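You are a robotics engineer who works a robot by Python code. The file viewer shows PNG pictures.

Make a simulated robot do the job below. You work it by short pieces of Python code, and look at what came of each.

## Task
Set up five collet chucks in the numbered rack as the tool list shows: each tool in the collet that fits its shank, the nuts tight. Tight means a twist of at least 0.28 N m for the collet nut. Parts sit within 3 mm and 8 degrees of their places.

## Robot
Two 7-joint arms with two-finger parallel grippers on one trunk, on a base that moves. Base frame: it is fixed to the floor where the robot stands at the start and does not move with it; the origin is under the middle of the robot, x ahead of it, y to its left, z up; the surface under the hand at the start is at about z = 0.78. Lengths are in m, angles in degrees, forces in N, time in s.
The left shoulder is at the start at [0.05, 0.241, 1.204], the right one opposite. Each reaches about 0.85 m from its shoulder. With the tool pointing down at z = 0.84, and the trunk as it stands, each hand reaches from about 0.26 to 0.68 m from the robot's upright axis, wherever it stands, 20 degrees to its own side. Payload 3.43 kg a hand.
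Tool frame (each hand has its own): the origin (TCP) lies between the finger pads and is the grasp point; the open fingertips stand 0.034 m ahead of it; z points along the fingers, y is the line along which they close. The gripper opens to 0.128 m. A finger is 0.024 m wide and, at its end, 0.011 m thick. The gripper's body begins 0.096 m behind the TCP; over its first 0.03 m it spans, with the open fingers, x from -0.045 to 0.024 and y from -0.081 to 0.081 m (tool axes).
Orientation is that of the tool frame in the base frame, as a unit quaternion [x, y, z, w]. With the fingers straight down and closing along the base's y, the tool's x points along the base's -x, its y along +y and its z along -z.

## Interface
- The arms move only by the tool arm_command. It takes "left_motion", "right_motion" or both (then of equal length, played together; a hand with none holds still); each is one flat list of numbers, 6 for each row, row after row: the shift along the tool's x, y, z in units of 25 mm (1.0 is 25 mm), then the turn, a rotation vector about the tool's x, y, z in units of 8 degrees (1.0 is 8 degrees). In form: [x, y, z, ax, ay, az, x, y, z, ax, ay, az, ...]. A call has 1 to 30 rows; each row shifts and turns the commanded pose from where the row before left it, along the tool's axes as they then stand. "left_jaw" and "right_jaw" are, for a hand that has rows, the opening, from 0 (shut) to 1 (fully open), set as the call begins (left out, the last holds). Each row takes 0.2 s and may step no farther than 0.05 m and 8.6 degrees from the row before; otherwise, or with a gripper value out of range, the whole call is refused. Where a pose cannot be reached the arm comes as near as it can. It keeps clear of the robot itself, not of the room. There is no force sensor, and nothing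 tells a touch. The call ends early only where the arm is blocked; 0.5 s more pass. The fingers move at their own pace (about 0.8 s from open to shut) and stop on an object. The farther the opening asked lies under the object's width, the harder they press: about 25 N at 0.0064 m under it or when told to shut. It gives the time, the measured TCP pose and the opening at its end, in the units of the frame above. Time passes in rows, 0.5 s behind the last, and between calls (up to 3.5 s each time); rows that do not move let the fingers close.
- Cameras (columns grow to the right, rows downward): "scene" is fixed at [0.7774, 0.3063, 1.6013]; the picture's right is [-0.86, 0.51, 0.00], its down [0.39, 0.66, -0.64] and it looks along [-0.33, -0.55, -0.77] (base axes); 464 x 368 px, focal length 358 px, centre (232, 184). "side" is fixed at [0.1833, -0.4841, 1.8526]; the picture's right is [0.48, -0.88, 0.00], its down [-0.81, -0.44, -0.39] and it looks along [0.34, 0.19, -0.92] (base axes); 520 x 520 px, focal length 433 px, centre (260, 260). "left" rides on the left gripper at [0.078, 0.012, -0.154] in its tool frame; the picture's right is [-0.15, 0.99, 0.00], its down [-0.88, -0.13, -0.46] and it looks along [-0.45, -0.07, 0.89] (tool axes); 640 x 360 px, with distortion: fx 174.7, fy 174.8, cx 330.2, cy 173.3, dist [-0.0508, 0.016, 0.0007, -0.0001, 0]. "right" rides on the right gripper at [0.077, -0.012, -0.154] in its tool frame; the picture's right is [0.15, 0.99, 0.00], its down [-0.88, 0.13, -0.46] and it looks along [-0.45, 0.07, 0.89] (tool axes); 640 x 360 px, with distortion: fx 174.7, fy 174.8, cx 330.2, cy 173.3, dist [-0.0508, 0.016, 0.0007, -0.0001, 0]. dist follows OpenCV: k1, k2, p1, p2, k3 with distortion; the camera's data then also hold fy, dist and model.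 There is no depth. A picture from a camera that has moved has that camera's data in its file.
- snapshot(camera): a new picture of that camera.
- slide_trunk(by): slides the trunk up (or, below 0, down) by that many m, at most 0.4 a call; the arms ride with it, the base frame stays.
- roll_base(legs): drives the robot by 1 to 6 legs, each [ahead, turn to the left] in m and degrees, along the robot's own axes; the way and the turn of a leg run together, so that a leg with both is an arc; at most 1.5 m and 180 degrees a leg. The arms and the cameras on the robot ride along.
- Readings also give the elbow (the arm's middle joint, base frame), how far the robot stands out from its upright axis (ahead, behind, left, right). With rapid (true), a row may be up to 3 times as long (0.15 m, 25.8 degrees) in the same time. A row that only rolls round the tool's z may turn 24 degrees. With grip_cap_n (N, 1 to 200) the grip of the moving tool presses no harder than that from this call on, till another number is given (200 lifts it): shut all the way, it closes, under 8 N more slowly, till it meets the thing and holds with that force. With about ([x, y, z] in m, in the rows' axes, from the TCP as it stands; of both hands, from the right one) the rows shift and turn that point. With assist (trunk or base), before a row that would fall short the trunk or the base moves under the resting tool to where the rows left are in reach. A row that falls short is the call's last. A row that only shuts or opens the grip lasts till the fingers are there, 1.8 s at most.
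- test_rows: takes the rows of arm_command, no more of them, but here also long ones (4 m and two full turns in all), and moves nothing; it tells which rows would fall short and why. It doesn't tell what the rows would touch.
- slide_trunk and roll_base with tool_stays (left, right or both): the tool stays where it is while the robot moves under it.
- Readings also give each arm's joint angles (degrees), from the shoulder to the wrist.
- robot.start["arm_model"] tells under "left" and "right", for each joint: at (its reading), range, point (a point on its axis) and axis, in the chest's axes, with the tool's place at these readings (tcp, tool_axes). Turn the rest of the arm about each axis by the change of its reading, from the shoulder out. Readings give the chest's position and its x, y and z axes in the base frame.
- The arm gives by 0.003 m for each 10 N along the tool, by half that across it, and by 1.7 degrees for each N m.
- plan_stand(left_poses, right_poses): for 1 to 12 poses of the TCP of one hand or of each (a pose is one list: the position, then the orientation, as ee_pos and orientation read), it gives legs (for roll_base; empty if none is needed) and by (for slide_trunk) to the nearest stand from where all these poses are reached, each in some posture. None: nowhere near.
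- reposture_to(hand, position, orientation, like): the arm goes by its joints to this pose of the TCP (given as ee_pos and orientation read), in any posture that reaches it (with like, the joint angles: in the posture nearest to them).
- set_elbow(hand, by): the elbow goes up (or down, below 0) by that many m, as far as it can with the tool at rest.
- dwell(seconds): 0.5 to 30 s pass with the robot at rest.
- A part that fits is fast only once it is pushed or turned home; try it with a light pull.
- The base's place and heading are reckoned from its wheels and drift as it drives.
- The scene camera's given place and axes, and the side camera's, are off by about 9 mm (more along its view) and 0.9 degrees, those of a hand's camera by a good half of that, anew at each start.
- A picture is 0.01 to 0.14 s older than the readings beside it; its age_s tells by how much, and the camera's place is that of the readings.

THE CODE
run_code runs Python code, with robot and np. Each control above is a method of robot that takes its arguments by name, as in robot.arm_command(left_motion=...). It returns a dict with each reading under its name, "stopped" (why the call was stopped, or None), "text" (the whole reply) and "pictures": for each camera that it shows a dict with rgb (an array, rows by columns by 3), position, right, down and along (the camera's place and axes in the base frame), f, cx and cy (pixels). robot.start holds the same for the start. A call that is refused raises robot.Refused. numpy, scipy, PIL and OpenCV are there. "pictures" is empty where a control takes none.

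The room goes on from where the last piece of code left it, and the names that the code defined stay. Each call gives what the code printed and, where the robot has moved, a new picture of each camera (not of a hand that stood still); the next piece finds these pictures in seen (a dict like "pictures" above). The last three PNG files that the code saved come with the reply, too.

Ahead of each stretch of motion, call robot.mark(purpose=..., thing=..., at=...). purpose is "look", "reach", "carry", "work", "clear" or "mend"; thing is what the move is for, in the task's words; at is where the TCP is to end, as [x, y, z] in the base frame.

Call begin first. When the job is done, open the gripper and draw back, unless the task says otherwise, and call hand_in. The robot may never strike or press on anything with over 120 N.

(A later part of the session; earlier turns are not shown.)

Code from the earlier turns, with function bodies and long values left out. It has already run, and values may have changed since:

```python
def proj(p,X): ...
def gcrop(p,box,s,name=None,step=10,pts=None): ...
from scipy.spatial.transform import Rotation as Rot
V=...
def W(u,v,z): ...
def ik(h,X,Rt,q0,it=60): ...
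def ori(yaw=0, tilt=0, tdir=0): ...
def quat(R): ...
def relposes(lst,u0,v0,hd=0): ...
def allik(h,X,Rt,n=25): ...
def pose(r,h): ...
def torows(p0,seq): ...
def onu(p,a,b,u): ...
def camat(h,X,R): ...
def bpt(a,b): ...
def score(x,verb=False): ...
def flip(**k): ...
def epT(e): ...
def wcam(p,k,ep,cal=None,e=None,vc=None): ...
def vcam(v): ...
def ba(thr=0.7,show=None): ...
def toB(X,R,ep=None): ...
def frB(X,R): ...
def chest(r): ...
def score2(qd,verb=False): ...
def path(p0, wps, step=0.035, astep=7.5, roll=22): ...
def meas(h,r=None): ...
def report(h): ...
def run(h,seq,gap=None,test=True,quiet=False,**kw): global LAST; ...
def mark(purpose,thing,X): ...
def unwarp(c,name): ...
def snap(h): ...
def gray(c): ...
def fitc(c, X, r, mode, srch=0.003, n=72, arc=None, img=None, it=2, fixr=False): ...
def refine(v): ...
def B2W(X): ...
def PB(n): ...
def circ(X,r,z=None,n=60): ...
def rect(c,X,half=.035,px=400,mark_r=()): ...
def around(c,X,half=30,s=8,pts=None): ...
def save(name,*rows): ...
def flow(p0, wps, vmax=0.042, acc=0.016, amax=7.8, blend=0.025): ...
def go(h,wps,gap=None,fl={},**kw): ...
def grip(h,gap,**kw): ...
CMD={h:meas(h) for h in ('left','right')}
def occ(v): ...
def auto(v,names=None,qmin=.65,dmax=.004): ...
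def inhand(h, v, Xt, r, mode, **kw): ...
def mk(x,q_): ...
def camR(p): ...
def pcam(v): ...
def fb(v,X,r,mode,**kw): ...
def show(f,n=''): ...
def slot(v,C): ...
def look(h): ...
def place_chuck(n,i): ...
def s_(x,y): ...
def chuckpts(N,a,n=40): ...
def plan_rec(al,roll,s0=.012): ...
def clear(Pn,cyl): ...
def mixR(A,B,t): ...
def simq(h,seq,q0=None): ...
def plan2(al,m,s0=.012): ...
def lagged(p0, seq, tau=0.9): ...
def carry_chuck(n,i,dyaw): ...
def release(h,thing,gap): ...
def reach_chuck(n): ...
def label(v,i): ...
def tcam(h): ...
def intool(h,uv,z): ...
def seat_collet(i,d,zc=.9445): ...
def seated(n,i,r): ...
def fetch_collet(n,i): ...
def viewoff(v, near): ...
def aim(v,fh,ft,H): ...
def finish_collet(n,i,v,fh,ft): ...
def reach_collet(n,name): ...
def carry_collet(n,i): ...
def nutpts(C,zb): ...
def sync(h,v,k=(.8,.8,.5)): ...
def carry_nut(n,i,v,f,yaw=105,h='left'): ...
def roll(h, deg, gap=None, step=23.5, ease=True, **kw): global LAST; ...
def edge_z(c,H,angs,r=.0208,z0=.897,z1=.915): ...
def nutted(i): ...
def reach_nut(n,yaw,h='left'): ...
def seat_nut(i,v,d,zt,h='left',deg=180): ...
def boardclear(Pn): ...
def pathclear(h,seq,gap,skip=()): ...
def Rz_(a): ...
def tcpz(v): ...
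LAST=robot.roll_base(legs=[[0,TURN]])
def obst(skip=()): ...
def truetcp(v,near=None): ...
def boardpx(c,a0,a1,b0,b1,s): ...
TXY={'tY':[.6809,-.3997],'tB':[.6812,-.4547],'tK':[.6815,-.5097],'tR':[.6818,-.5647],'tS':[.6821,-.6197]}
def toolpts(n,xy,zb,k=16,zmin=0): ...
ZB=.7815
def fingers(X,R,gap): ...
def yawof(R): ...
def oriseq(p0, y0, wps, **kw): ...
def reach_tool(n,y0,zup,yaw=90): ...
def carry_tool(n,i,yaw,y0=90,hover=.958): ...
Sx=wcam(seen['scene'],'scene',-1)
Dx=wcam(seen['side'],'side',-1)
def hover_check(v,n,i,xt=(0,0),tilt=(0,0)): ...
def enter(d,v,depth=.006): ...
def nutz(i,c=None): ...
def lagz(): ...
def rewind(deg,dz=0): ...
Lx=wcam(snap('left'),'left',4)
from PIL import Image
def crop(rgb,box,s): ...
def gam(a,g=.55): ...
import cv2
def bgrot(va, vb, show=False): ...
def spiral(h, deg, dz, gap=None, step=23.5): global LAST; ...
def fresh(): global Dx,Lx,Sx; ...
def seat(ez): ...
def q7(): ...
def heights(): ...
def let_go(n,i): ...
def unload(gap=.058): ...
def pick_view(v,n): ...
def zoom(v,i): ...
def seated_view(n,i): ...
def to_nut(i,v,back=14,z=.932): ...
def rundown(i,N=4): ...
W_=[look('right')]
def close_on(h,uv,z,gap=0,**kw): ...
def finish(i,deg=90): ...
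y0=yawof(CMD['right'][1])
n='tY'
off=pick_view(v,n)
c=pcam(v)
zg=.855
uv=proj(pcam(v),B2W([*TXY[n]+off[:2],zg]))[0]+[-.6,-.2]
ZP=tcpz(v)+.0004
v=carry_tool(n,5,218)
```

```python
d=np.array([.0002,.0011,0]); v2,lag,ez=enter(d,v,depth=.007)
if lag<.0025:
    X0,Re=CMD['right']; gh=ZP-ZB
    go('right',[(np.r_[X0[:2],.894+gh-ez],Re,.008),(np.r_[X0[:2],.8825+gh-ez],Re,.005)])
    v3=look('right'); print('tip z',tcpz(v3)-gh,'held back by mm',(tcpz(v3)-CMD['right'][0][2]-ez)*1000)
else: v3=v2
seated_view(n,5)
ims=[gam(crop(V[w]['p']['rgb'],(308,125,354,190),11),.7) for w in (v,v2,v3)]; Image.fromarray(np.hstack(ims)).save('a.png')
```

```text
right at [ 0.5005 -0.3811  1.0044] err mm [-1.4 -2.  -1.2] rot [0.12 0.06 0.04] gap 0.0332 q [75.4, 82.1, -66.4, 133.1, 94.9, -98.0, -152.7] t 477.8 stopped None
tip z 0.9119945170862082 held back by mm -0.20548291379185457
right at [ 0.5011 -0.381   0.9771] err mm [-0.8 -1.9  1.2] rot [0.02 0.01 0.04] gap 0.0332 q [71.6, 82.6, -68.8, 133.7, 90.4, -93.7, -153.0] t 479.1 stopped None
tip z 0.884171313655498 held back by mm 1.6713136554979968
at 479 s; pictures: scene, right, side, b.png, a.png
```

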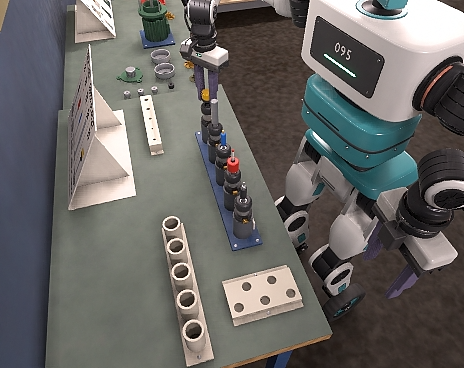

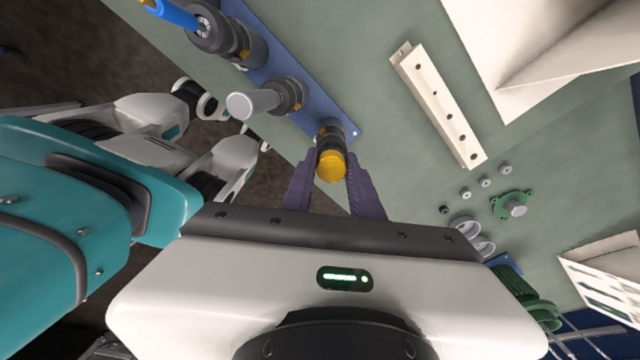

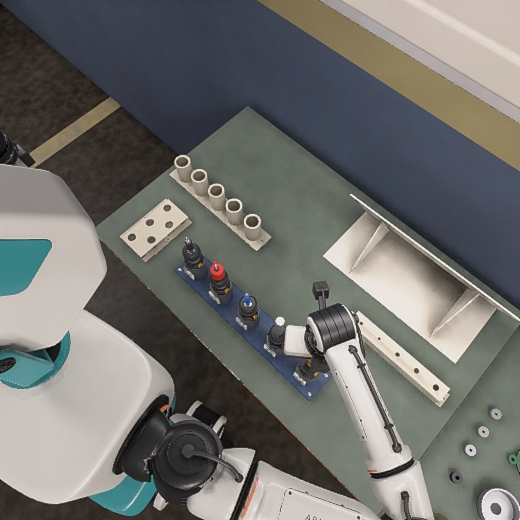

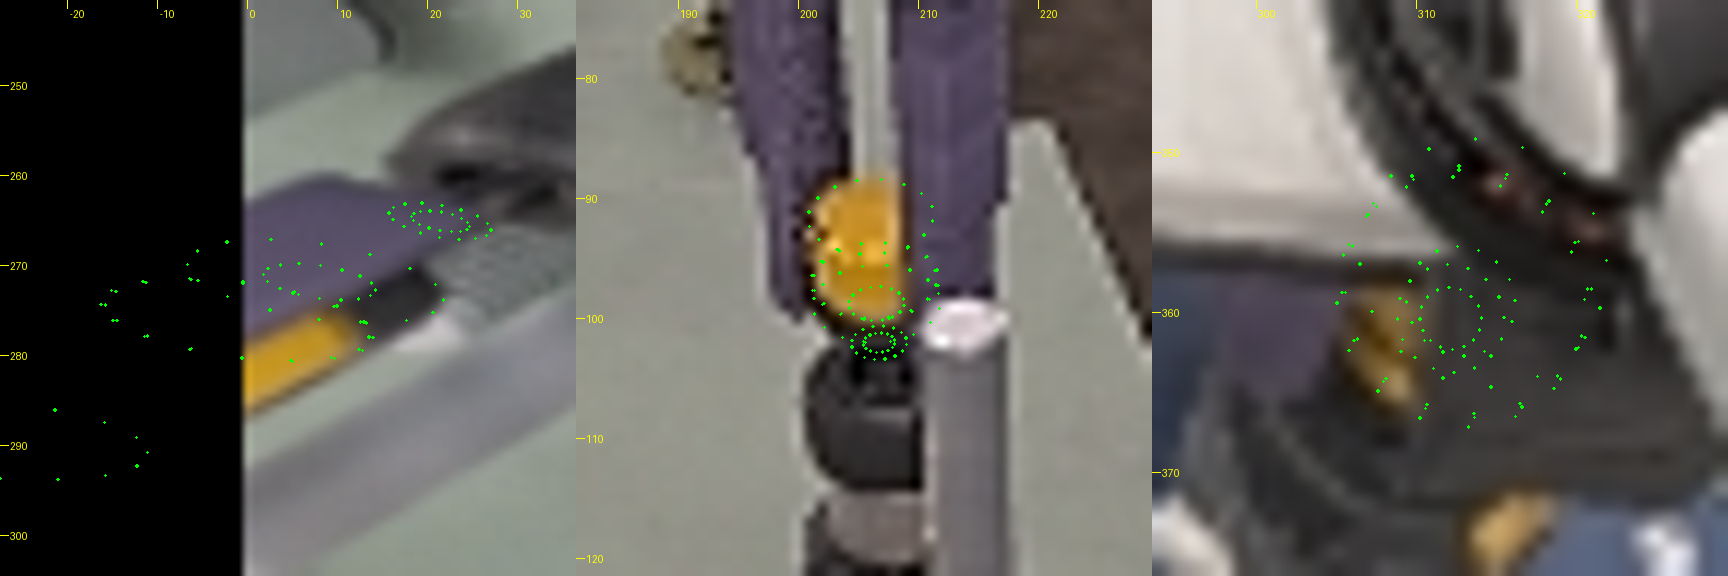

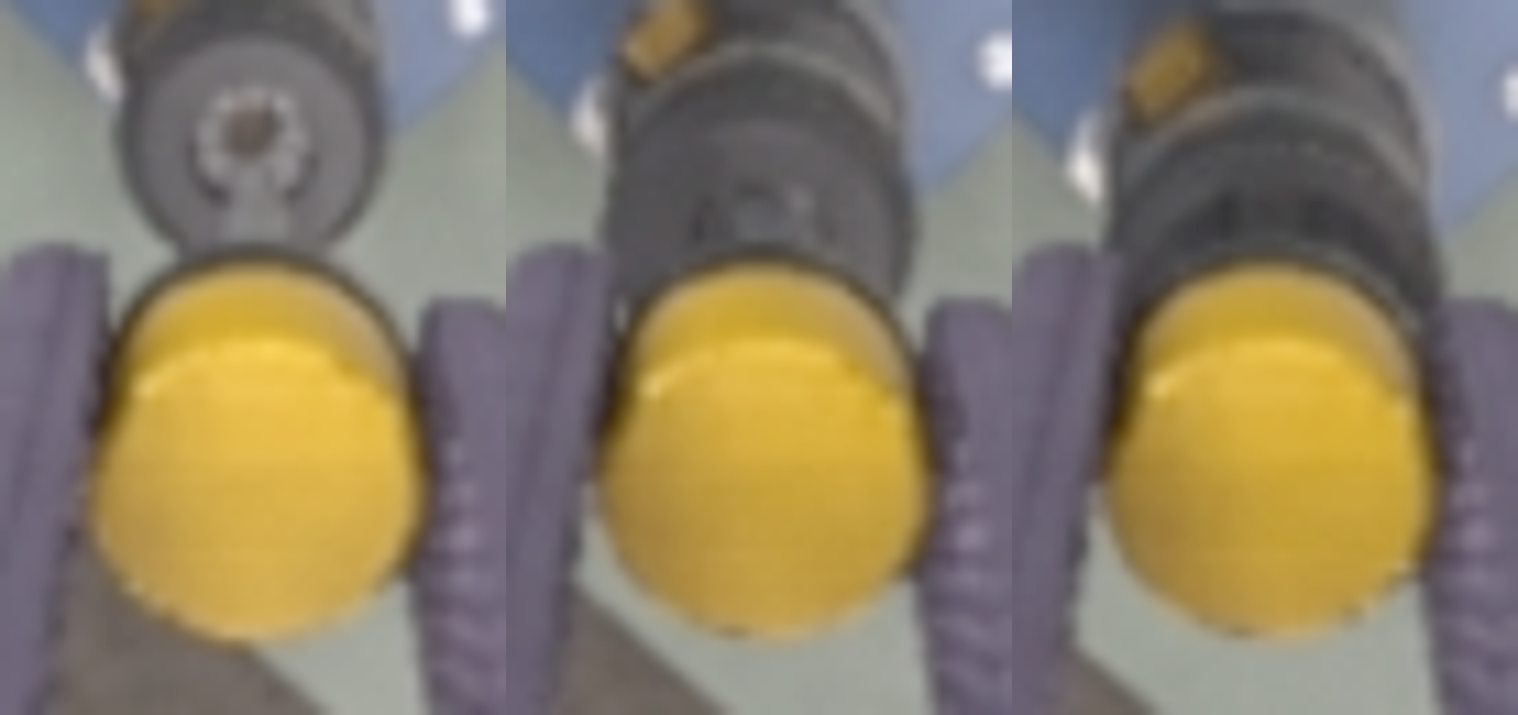

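```python
v5=let_go(n,5); print('hand on letting go',bgrot(v3,v5)); to_nut(5,v5,back=q7()+167,z=.933); rundown(5)
```

```text
R144 [('sRB', [-1.5, -0.6])]
hand on letting go (array([-0.09,  0.04, -0.  ]), array([-0.17, -0.14,  2.68]), 120)
to nut [  0.4  -0.2 -42.5]
right at [ 0.5007 -0.3801  0.9319] err mm [-1.6 -0.8 -1.5] rot [-0.21  0.14  0.04] gap 0.0582 q [65.8, 82.2, -72.8, 133.2, 82.9, -87.4, -167.0] t 481.1 stopped None
right at [ 0.5008 -0.3804  0.9324] err mm [-1.5 -1.1 -1. ] rot [-0.17 -0.12  0.04] gap 0.0418 q [65.8, 82.2, -72.7, 133.1, 83.0, -87.4, -167.1] t 482.4 stopped None
[0.8998, 0.9, 0.8995, 0.8996, 0.9041]
right at [ 0.5002 -0.381   0.9316] err mm [-2.1 -1.6 -1.8] rot [-0.39  0.08 -0.25] gap 0.0415 q [62.9, 82.0, -69.9, 133.1, 82.7, -87.9, 168.3] t 486.1 stopped None
== 515 lag -0.25 gap 0.0418 0.0415 [0.9001, 0.9001, 0.8993, 0.8997, 0.9028]
right at [ 0.5007 -0.3807  0.9334] err mm [-1.6 -1.4 -0. ] rot [-0.17 -0.12  0.15] gap 0.0554 q [64.5, 82.3, -71.7, 133.4, 82.6, -87.2, -167.2] t 490.4 stopped None
gap 0.0421 lag 0.2904548951472379
right at [ 0.5019 -0.3816  0.9317] err mm [-0.4 -2.3 -1.7] rot [ 0.02 -0.15  0.16] gap 0.0421 q [54.9, 81.9, -61.8, 133.2, 82.0, -88.3, 167.4] t 495.8 stopped None
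== 850 lag 0.16 gap 0.0421 0.0421 [0.8998, 0.9, 0.8994, 0.8997, 0.9026]
right at [ 0.5003 -0.3825  0.9332] err mm [-2.  -3.2 -0.2] rot [-0.08 -0.05  0.04] gap 0.055 q [58.8, 82.2, -65.9, 133.2, 82.3, -87.8, -167.3] t 501.0 stopped None
gap 0.0424 lag 0.14547370162300166
right at [ 0.5012 -0.3812  0.9314] err mm [-1.1 -1.9 -2. ] rot [-0.15  0.17 -0.09] gap 0.0424 q [55.8, 81.6, -62.8, 133.0, 82.0, -88.5, 167.8] t 506.0 stopped None
== 1185 lag -0.09 gap 0.0424 0.0424 [0.9001, 0.9, 0.8995, 0.8995, 0.9004]
right at [ 0.5015 -0.381   0.9332] err mm [-0.8 -1.7 -0.2] rot [-0.24 -0.02  0.4 ] gap 0.0555 q [59.9, 81.9, -66.9, 133.2, 82.3, -87.9, -167.5] t 511.8 stopped None
gap 0.0419 lag 0.036740589390185756
right at [ 0.5012 -0.381   0.9328] err mm [-1.1 -1.7 -0.6] rot [0.02 0.01 0.42] gap 0.0418 q [60.2, 82.0, -66.8, 133.2, 82.7, -88.2, 167.4] t 517.1 stopped None
== 1520 lag 0.42 gap 0.0419 0.0418 [0.9, 0.8999, 0.8995, 0.8998, 0.8995]
at 517 s; pictures: scene, right, side
```

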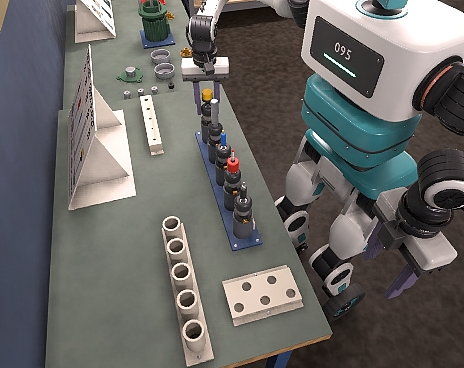

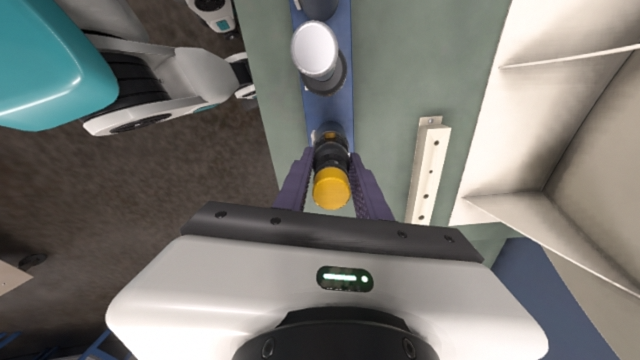

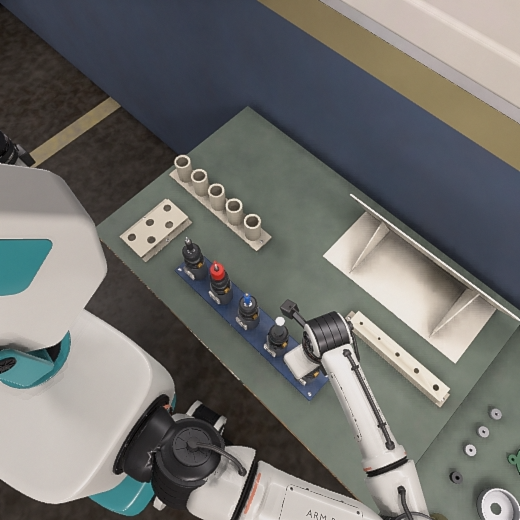

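```python
vb,sb=unload(.058)
if sb<.7:
    mark('work','collet nut',CMD['right'][0]); roll('right',-75); grip('right',0)
    roll('right',55); print('lag',round(lagz(),2),'gap',LAST['right_finger_gap'],heights())
```

```text
spring-back (array([0.03, 0.03, 0.39]), array([-0.16,  0.77,  0.84]), 76) q7 0.4 lag 0.0 twist N m 0.23
right at [ 0.5013 -0.381   0.9328] err mm [-1.  -1.7 -0.6] rot [ 0.23 -0.13  0.24] gap 0.0578 q [58.6, 82.2, -65.1, 133.3, 82.6, -88.0, 92.5] t 519.3 stopped None
right at [ 0.5013 -0.381   0.9327] err mm [-1.  -1.7 -0.7] rot [ 0.12 -0.12  0.13] gap 0.0423 q [58.5, 82.2, -65.1, 133.3, 82.6, -88.1, 92.6] t 520.3 stopped None
right at [ 0.5015 -0.3811  0.9332] err mm [-0.8 -1.8 -0.2] rot [ 0.11 -0.05  0.36] gap 0.0425 q [61.2, 82.4, -67.9, 133.3, 82.8, -87.7, 147.3] t 521.7 stopped None
lag 0.36 gap 0.0425 [0.9, 0.9, 0.8994, 0.8997, 0.8995]
at 522 s; pictures: scene, right, side
```

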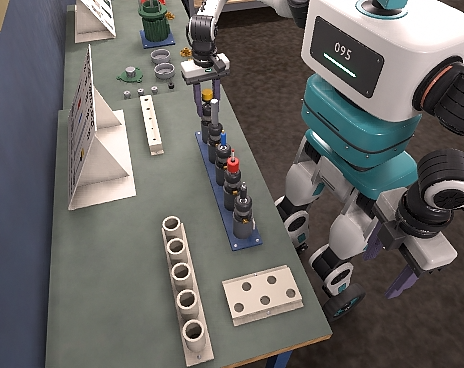

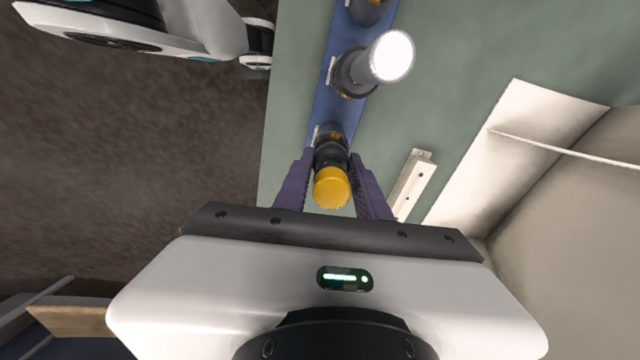

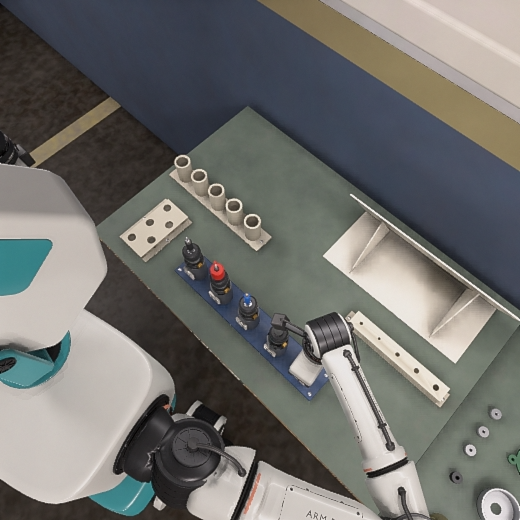

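```python
vb,sb=unload(.062)
```

```text
spring-back (array([-0.03, -0.02,  0.54]), array([-0.14,  0.31,  0.32]), 64) q7 0.5 lag -0.2 twist N m 0.32
at 522 s; pictures: scene, right, side
```

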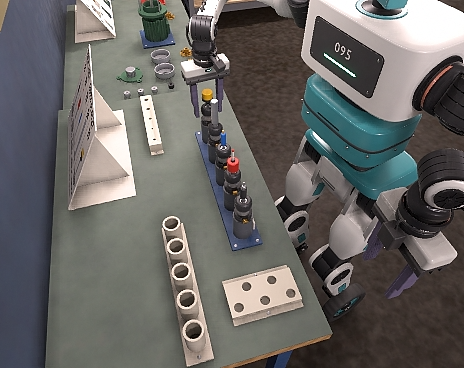

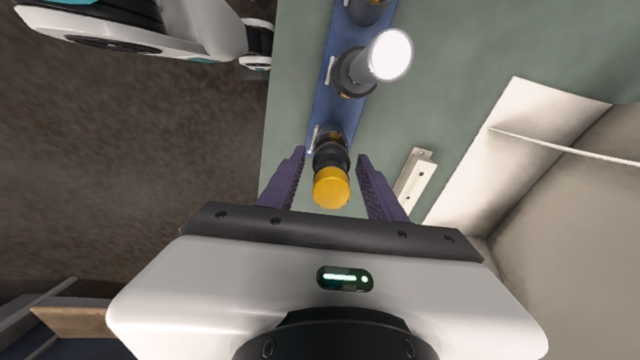

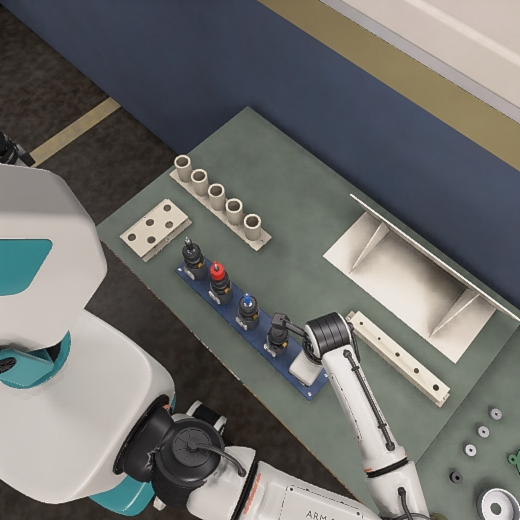

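```python
K_=np.array([[174.7,0,330.2],[0,174.8,173.3],[0,0,1]]); D_=np.array([-0.0508,0.016,0.0007,-0.0001,0])
from scipy.optimize import least_squares
def yaw_between(va,vb,guess):
    # epipolar fit for a pure roll about an axis near the tool's z; depths are free
    a=V[va]['p']; b=V[vb]['p']; t=tcam('right'); M=np.stack([t['right'],t['down'],t['along']],1); C=t['position']
    ga=cv2.cvtColor(a['rgb'],cv2.COLOR_RGB2GRAY); gb=cv2.cvtColor(b['rgb'],cv2.COLOR_RGB2GRAY)
    m=np.full(ga.shape,255,np.uint8); m[185:,90:570]=0; m[110:215,255:410]=0
    s=cv2.SIFT_create(contrastThreshold=.01); up=lambda g:cv2.resize(g,None,fx=2,fy=2,interpolation=cv2.INTER_CUBIC)
    ka,da=s.detectAndCompute(up(ga),up(m)); kb,db=s.detectAndCompute(up(gb),up(m))
    mm=[x for x,y in cv2.BFMatcher().knnMatch(da,db,k=2) if x.distance<.7*y.distance]
    p=(np.array([ka[x.queryIdx].pt for x in mm])-.5)/2; q=(np.array([kb[x.trainIdx].pt for x in mm])-.5)/2
    def rays(u):
        n=cv2.undistortPoints(u.reshape(-1,1,2),K_,D_)[:,0]; r=np.c_[n,np.ones(len(n))]@M.T; return r/np.linalg.norm(r,axis=1)[:,None]
    ra,rb=rays(p),rays(q)
    # keep points on the bench top or on the floor, with known depth
    Xw,Rw=V[va]['cmd']; cw=Xw+Rw@C; dw=ra@Rw.T; best=[]
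    for z in (.78,0.):
        P=C+ra*((z-cw[2])/dw[:,2])[:,None]; best.append(P)
    def res(x,P,r):
        Q=(P-x[3:])@Rot.from_rotvec(x[:3]).as_matrix()-C; Q/=np.linalg.norm(Q,axis=1)[:,None]; return (Q-r)*175
    x=np.r_[0,0,np.radians(guess),0,0,0]
    for it in range(3):
        e=np.stack([np.linalg.norm(res(x,P,rb),axis=1) for P in best]); k=e.argmin(0); ok=(e.min(0)<(4,1.5,.8)[it])&(dw[:,2]<-.15)
        P=np.where(k[:,None]==0,best[0],best[1])[ok]
        x=least_squares(lambda x:np.r_[res(x,P,rb[ok]).ravel(),x[3:]*300],x,loss='soft_l1',f_scale=.3).x
    return np.degrees(x[2]).round(2),(x[3:]*1000).round(1),int((k[ok]==0).sum()),int((k[ok]==1).sum())
for a,b,g in zip(W_,W_[1:],(33,10,10,10)): print(g,yaw_between(a,b,g))
```

```text
33 (np.float64(31.98), array([-0.4,  0.4,  0.4]), 7, 7)
10 (np.float64(10.1), array([ 0.2,  0.9, -1.6]), 21, 93)
10 (np.float64(9.92), array([-0.2,  2.2, -1. ]), 29, 71)
10 (np.float64(9.64), array([-0.1,  1.4,  0.3]), 25, 61)
at 522 s; pictures: none, as the robot has not moved
```

```python
X0,Re=CMD['right']; Xe=np.r_[X0[:2]+[-.04,-.04],1.11]
mark('clear','collet nut',Xe)
go('right',[(np.r_[X0[:2],1.06],Re,.028),(Xe,Re,.028)])
vF=look('right'); fresh(); print(heights())
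names=['tK','tR','tB','tS','tY']
def allpts(): return np.vstack([toolpts(nm,PB('m%d'%(i+1))[:2],.886,zmin=.93,k=10) for i,nm in enumerate(names)])
pts=allpts()
gcrop(Sx,(180,75,275,250),6,'a.png',step=20,pts=proj(Sx,pts))
gcrop(Lx,(0,185,260,330),6,'b.png',step=20,pts=proj(Lx,pts))
gcrop(Dx,(170,225,340,405),6,'c.png',step=20)
```

```text
right at [ 0.4614 -0.4208  1.1099] err mm [-0.9 -1.5 -0.1] rot [ 0.21 -0.12 -0.13] gap 0.0626 q [81.0, 88.6, -47.0, 132.9, 114.3, -114.0, 146.9] t 524.3 stopped None
[0.8999, 0.8999, 0.8995, 0.899, 0.8996]
at 524 s; pictures: scene, right, side, a.png, b.png, c.png
```

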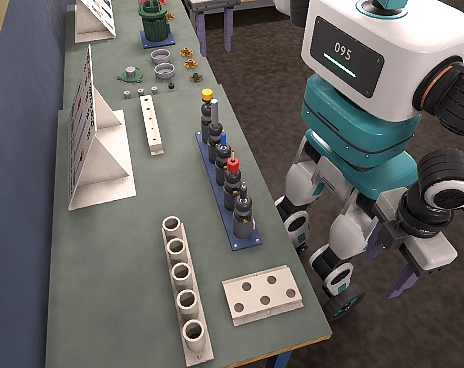

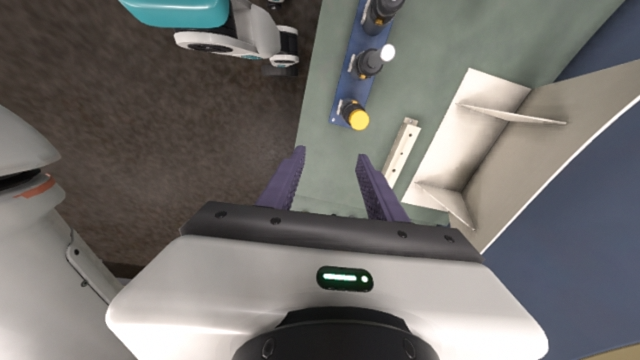

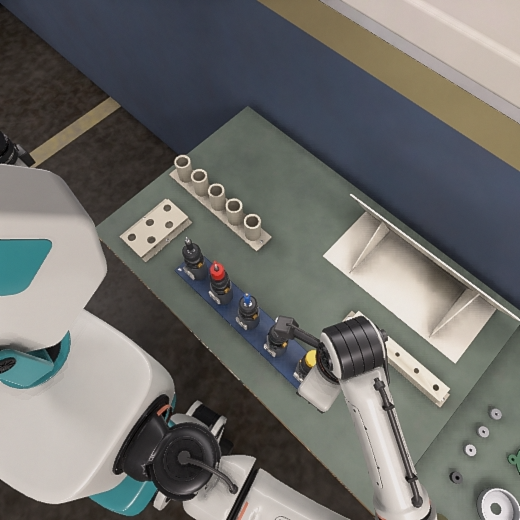

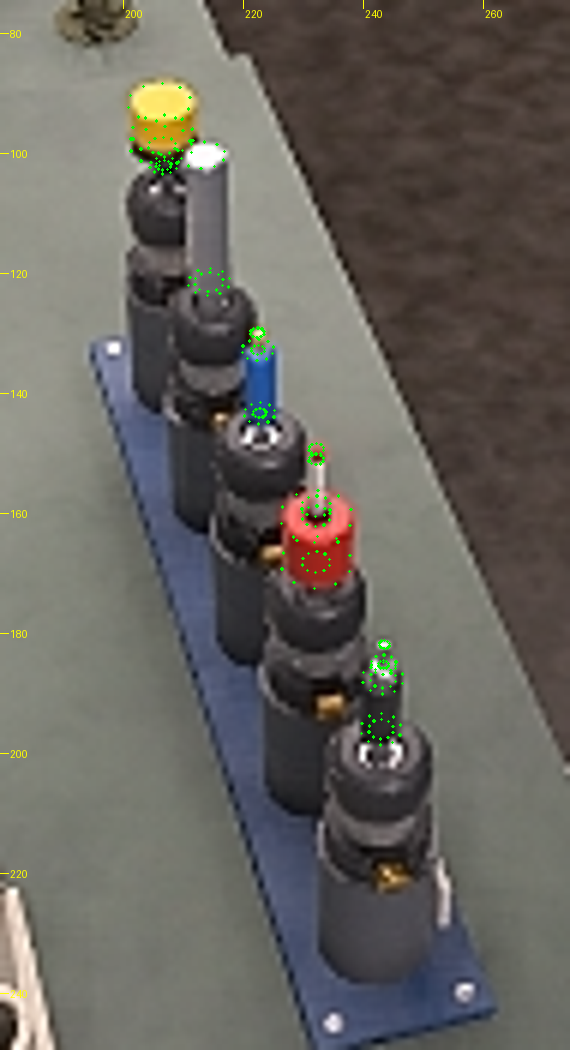

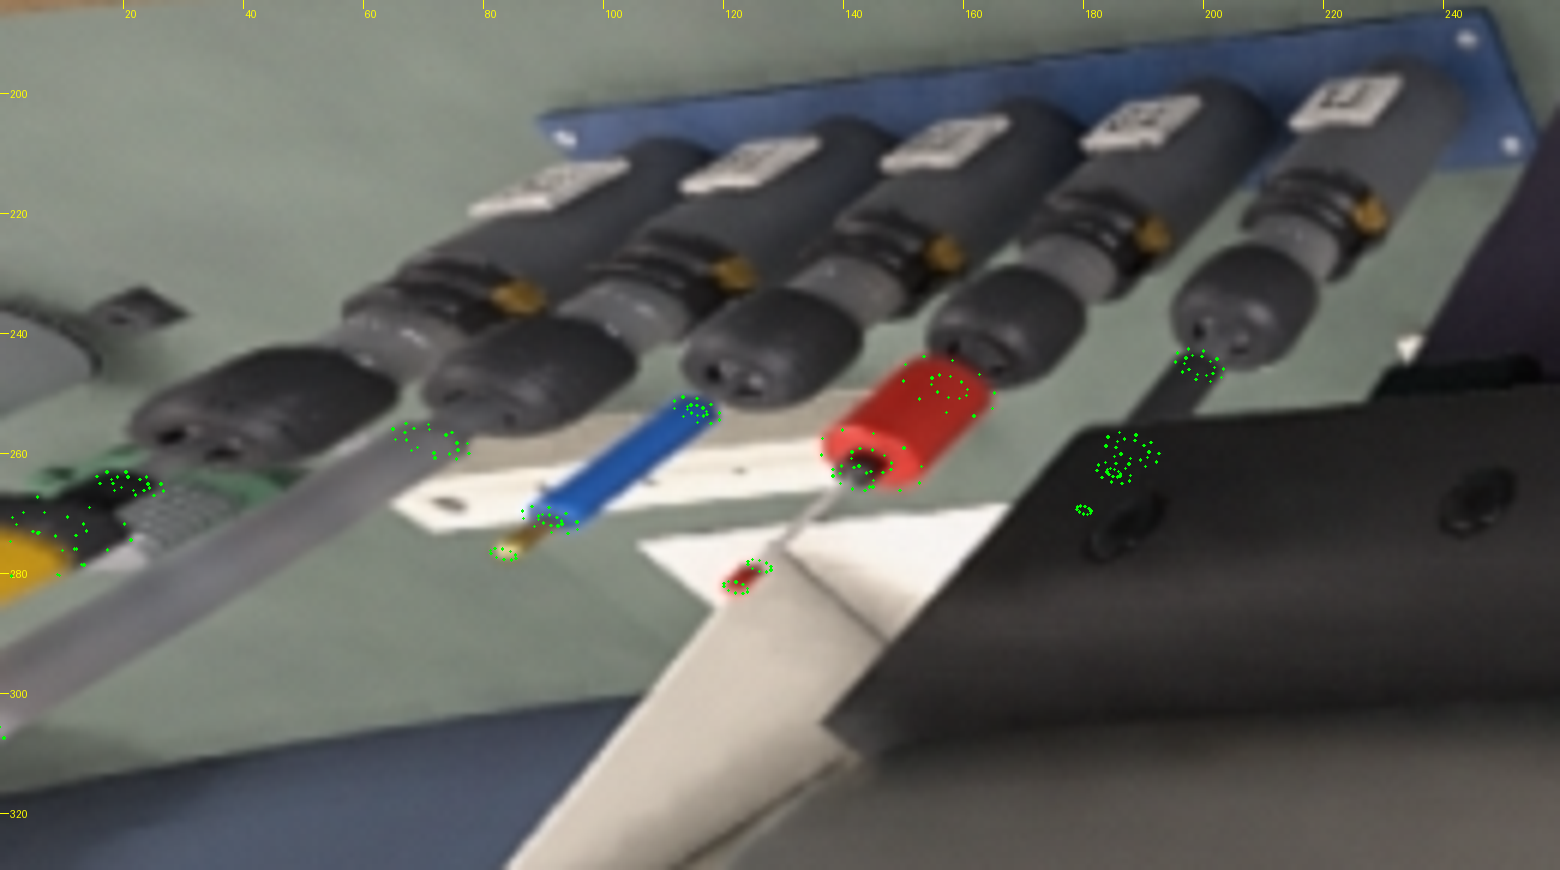

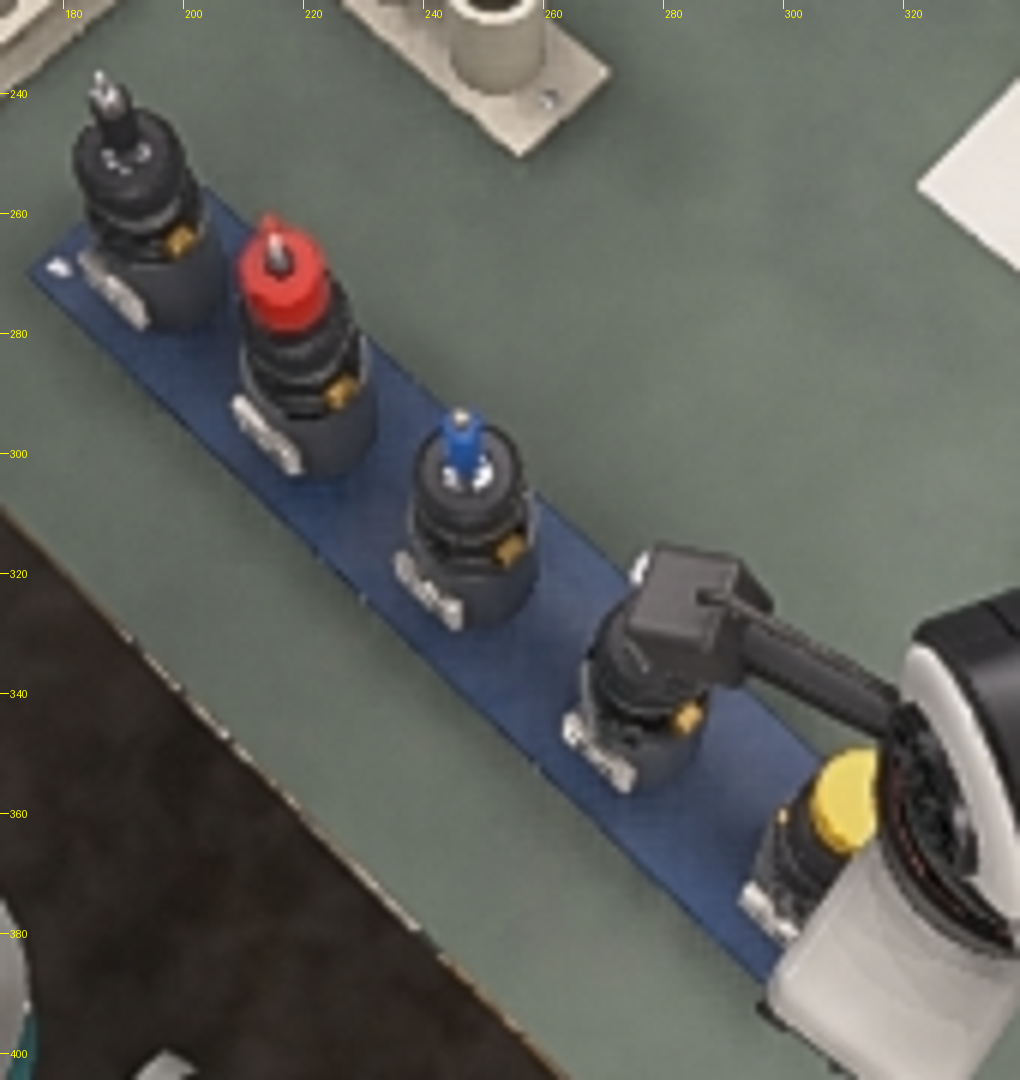

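Request:
hand_in()

```text
Handed in.
```

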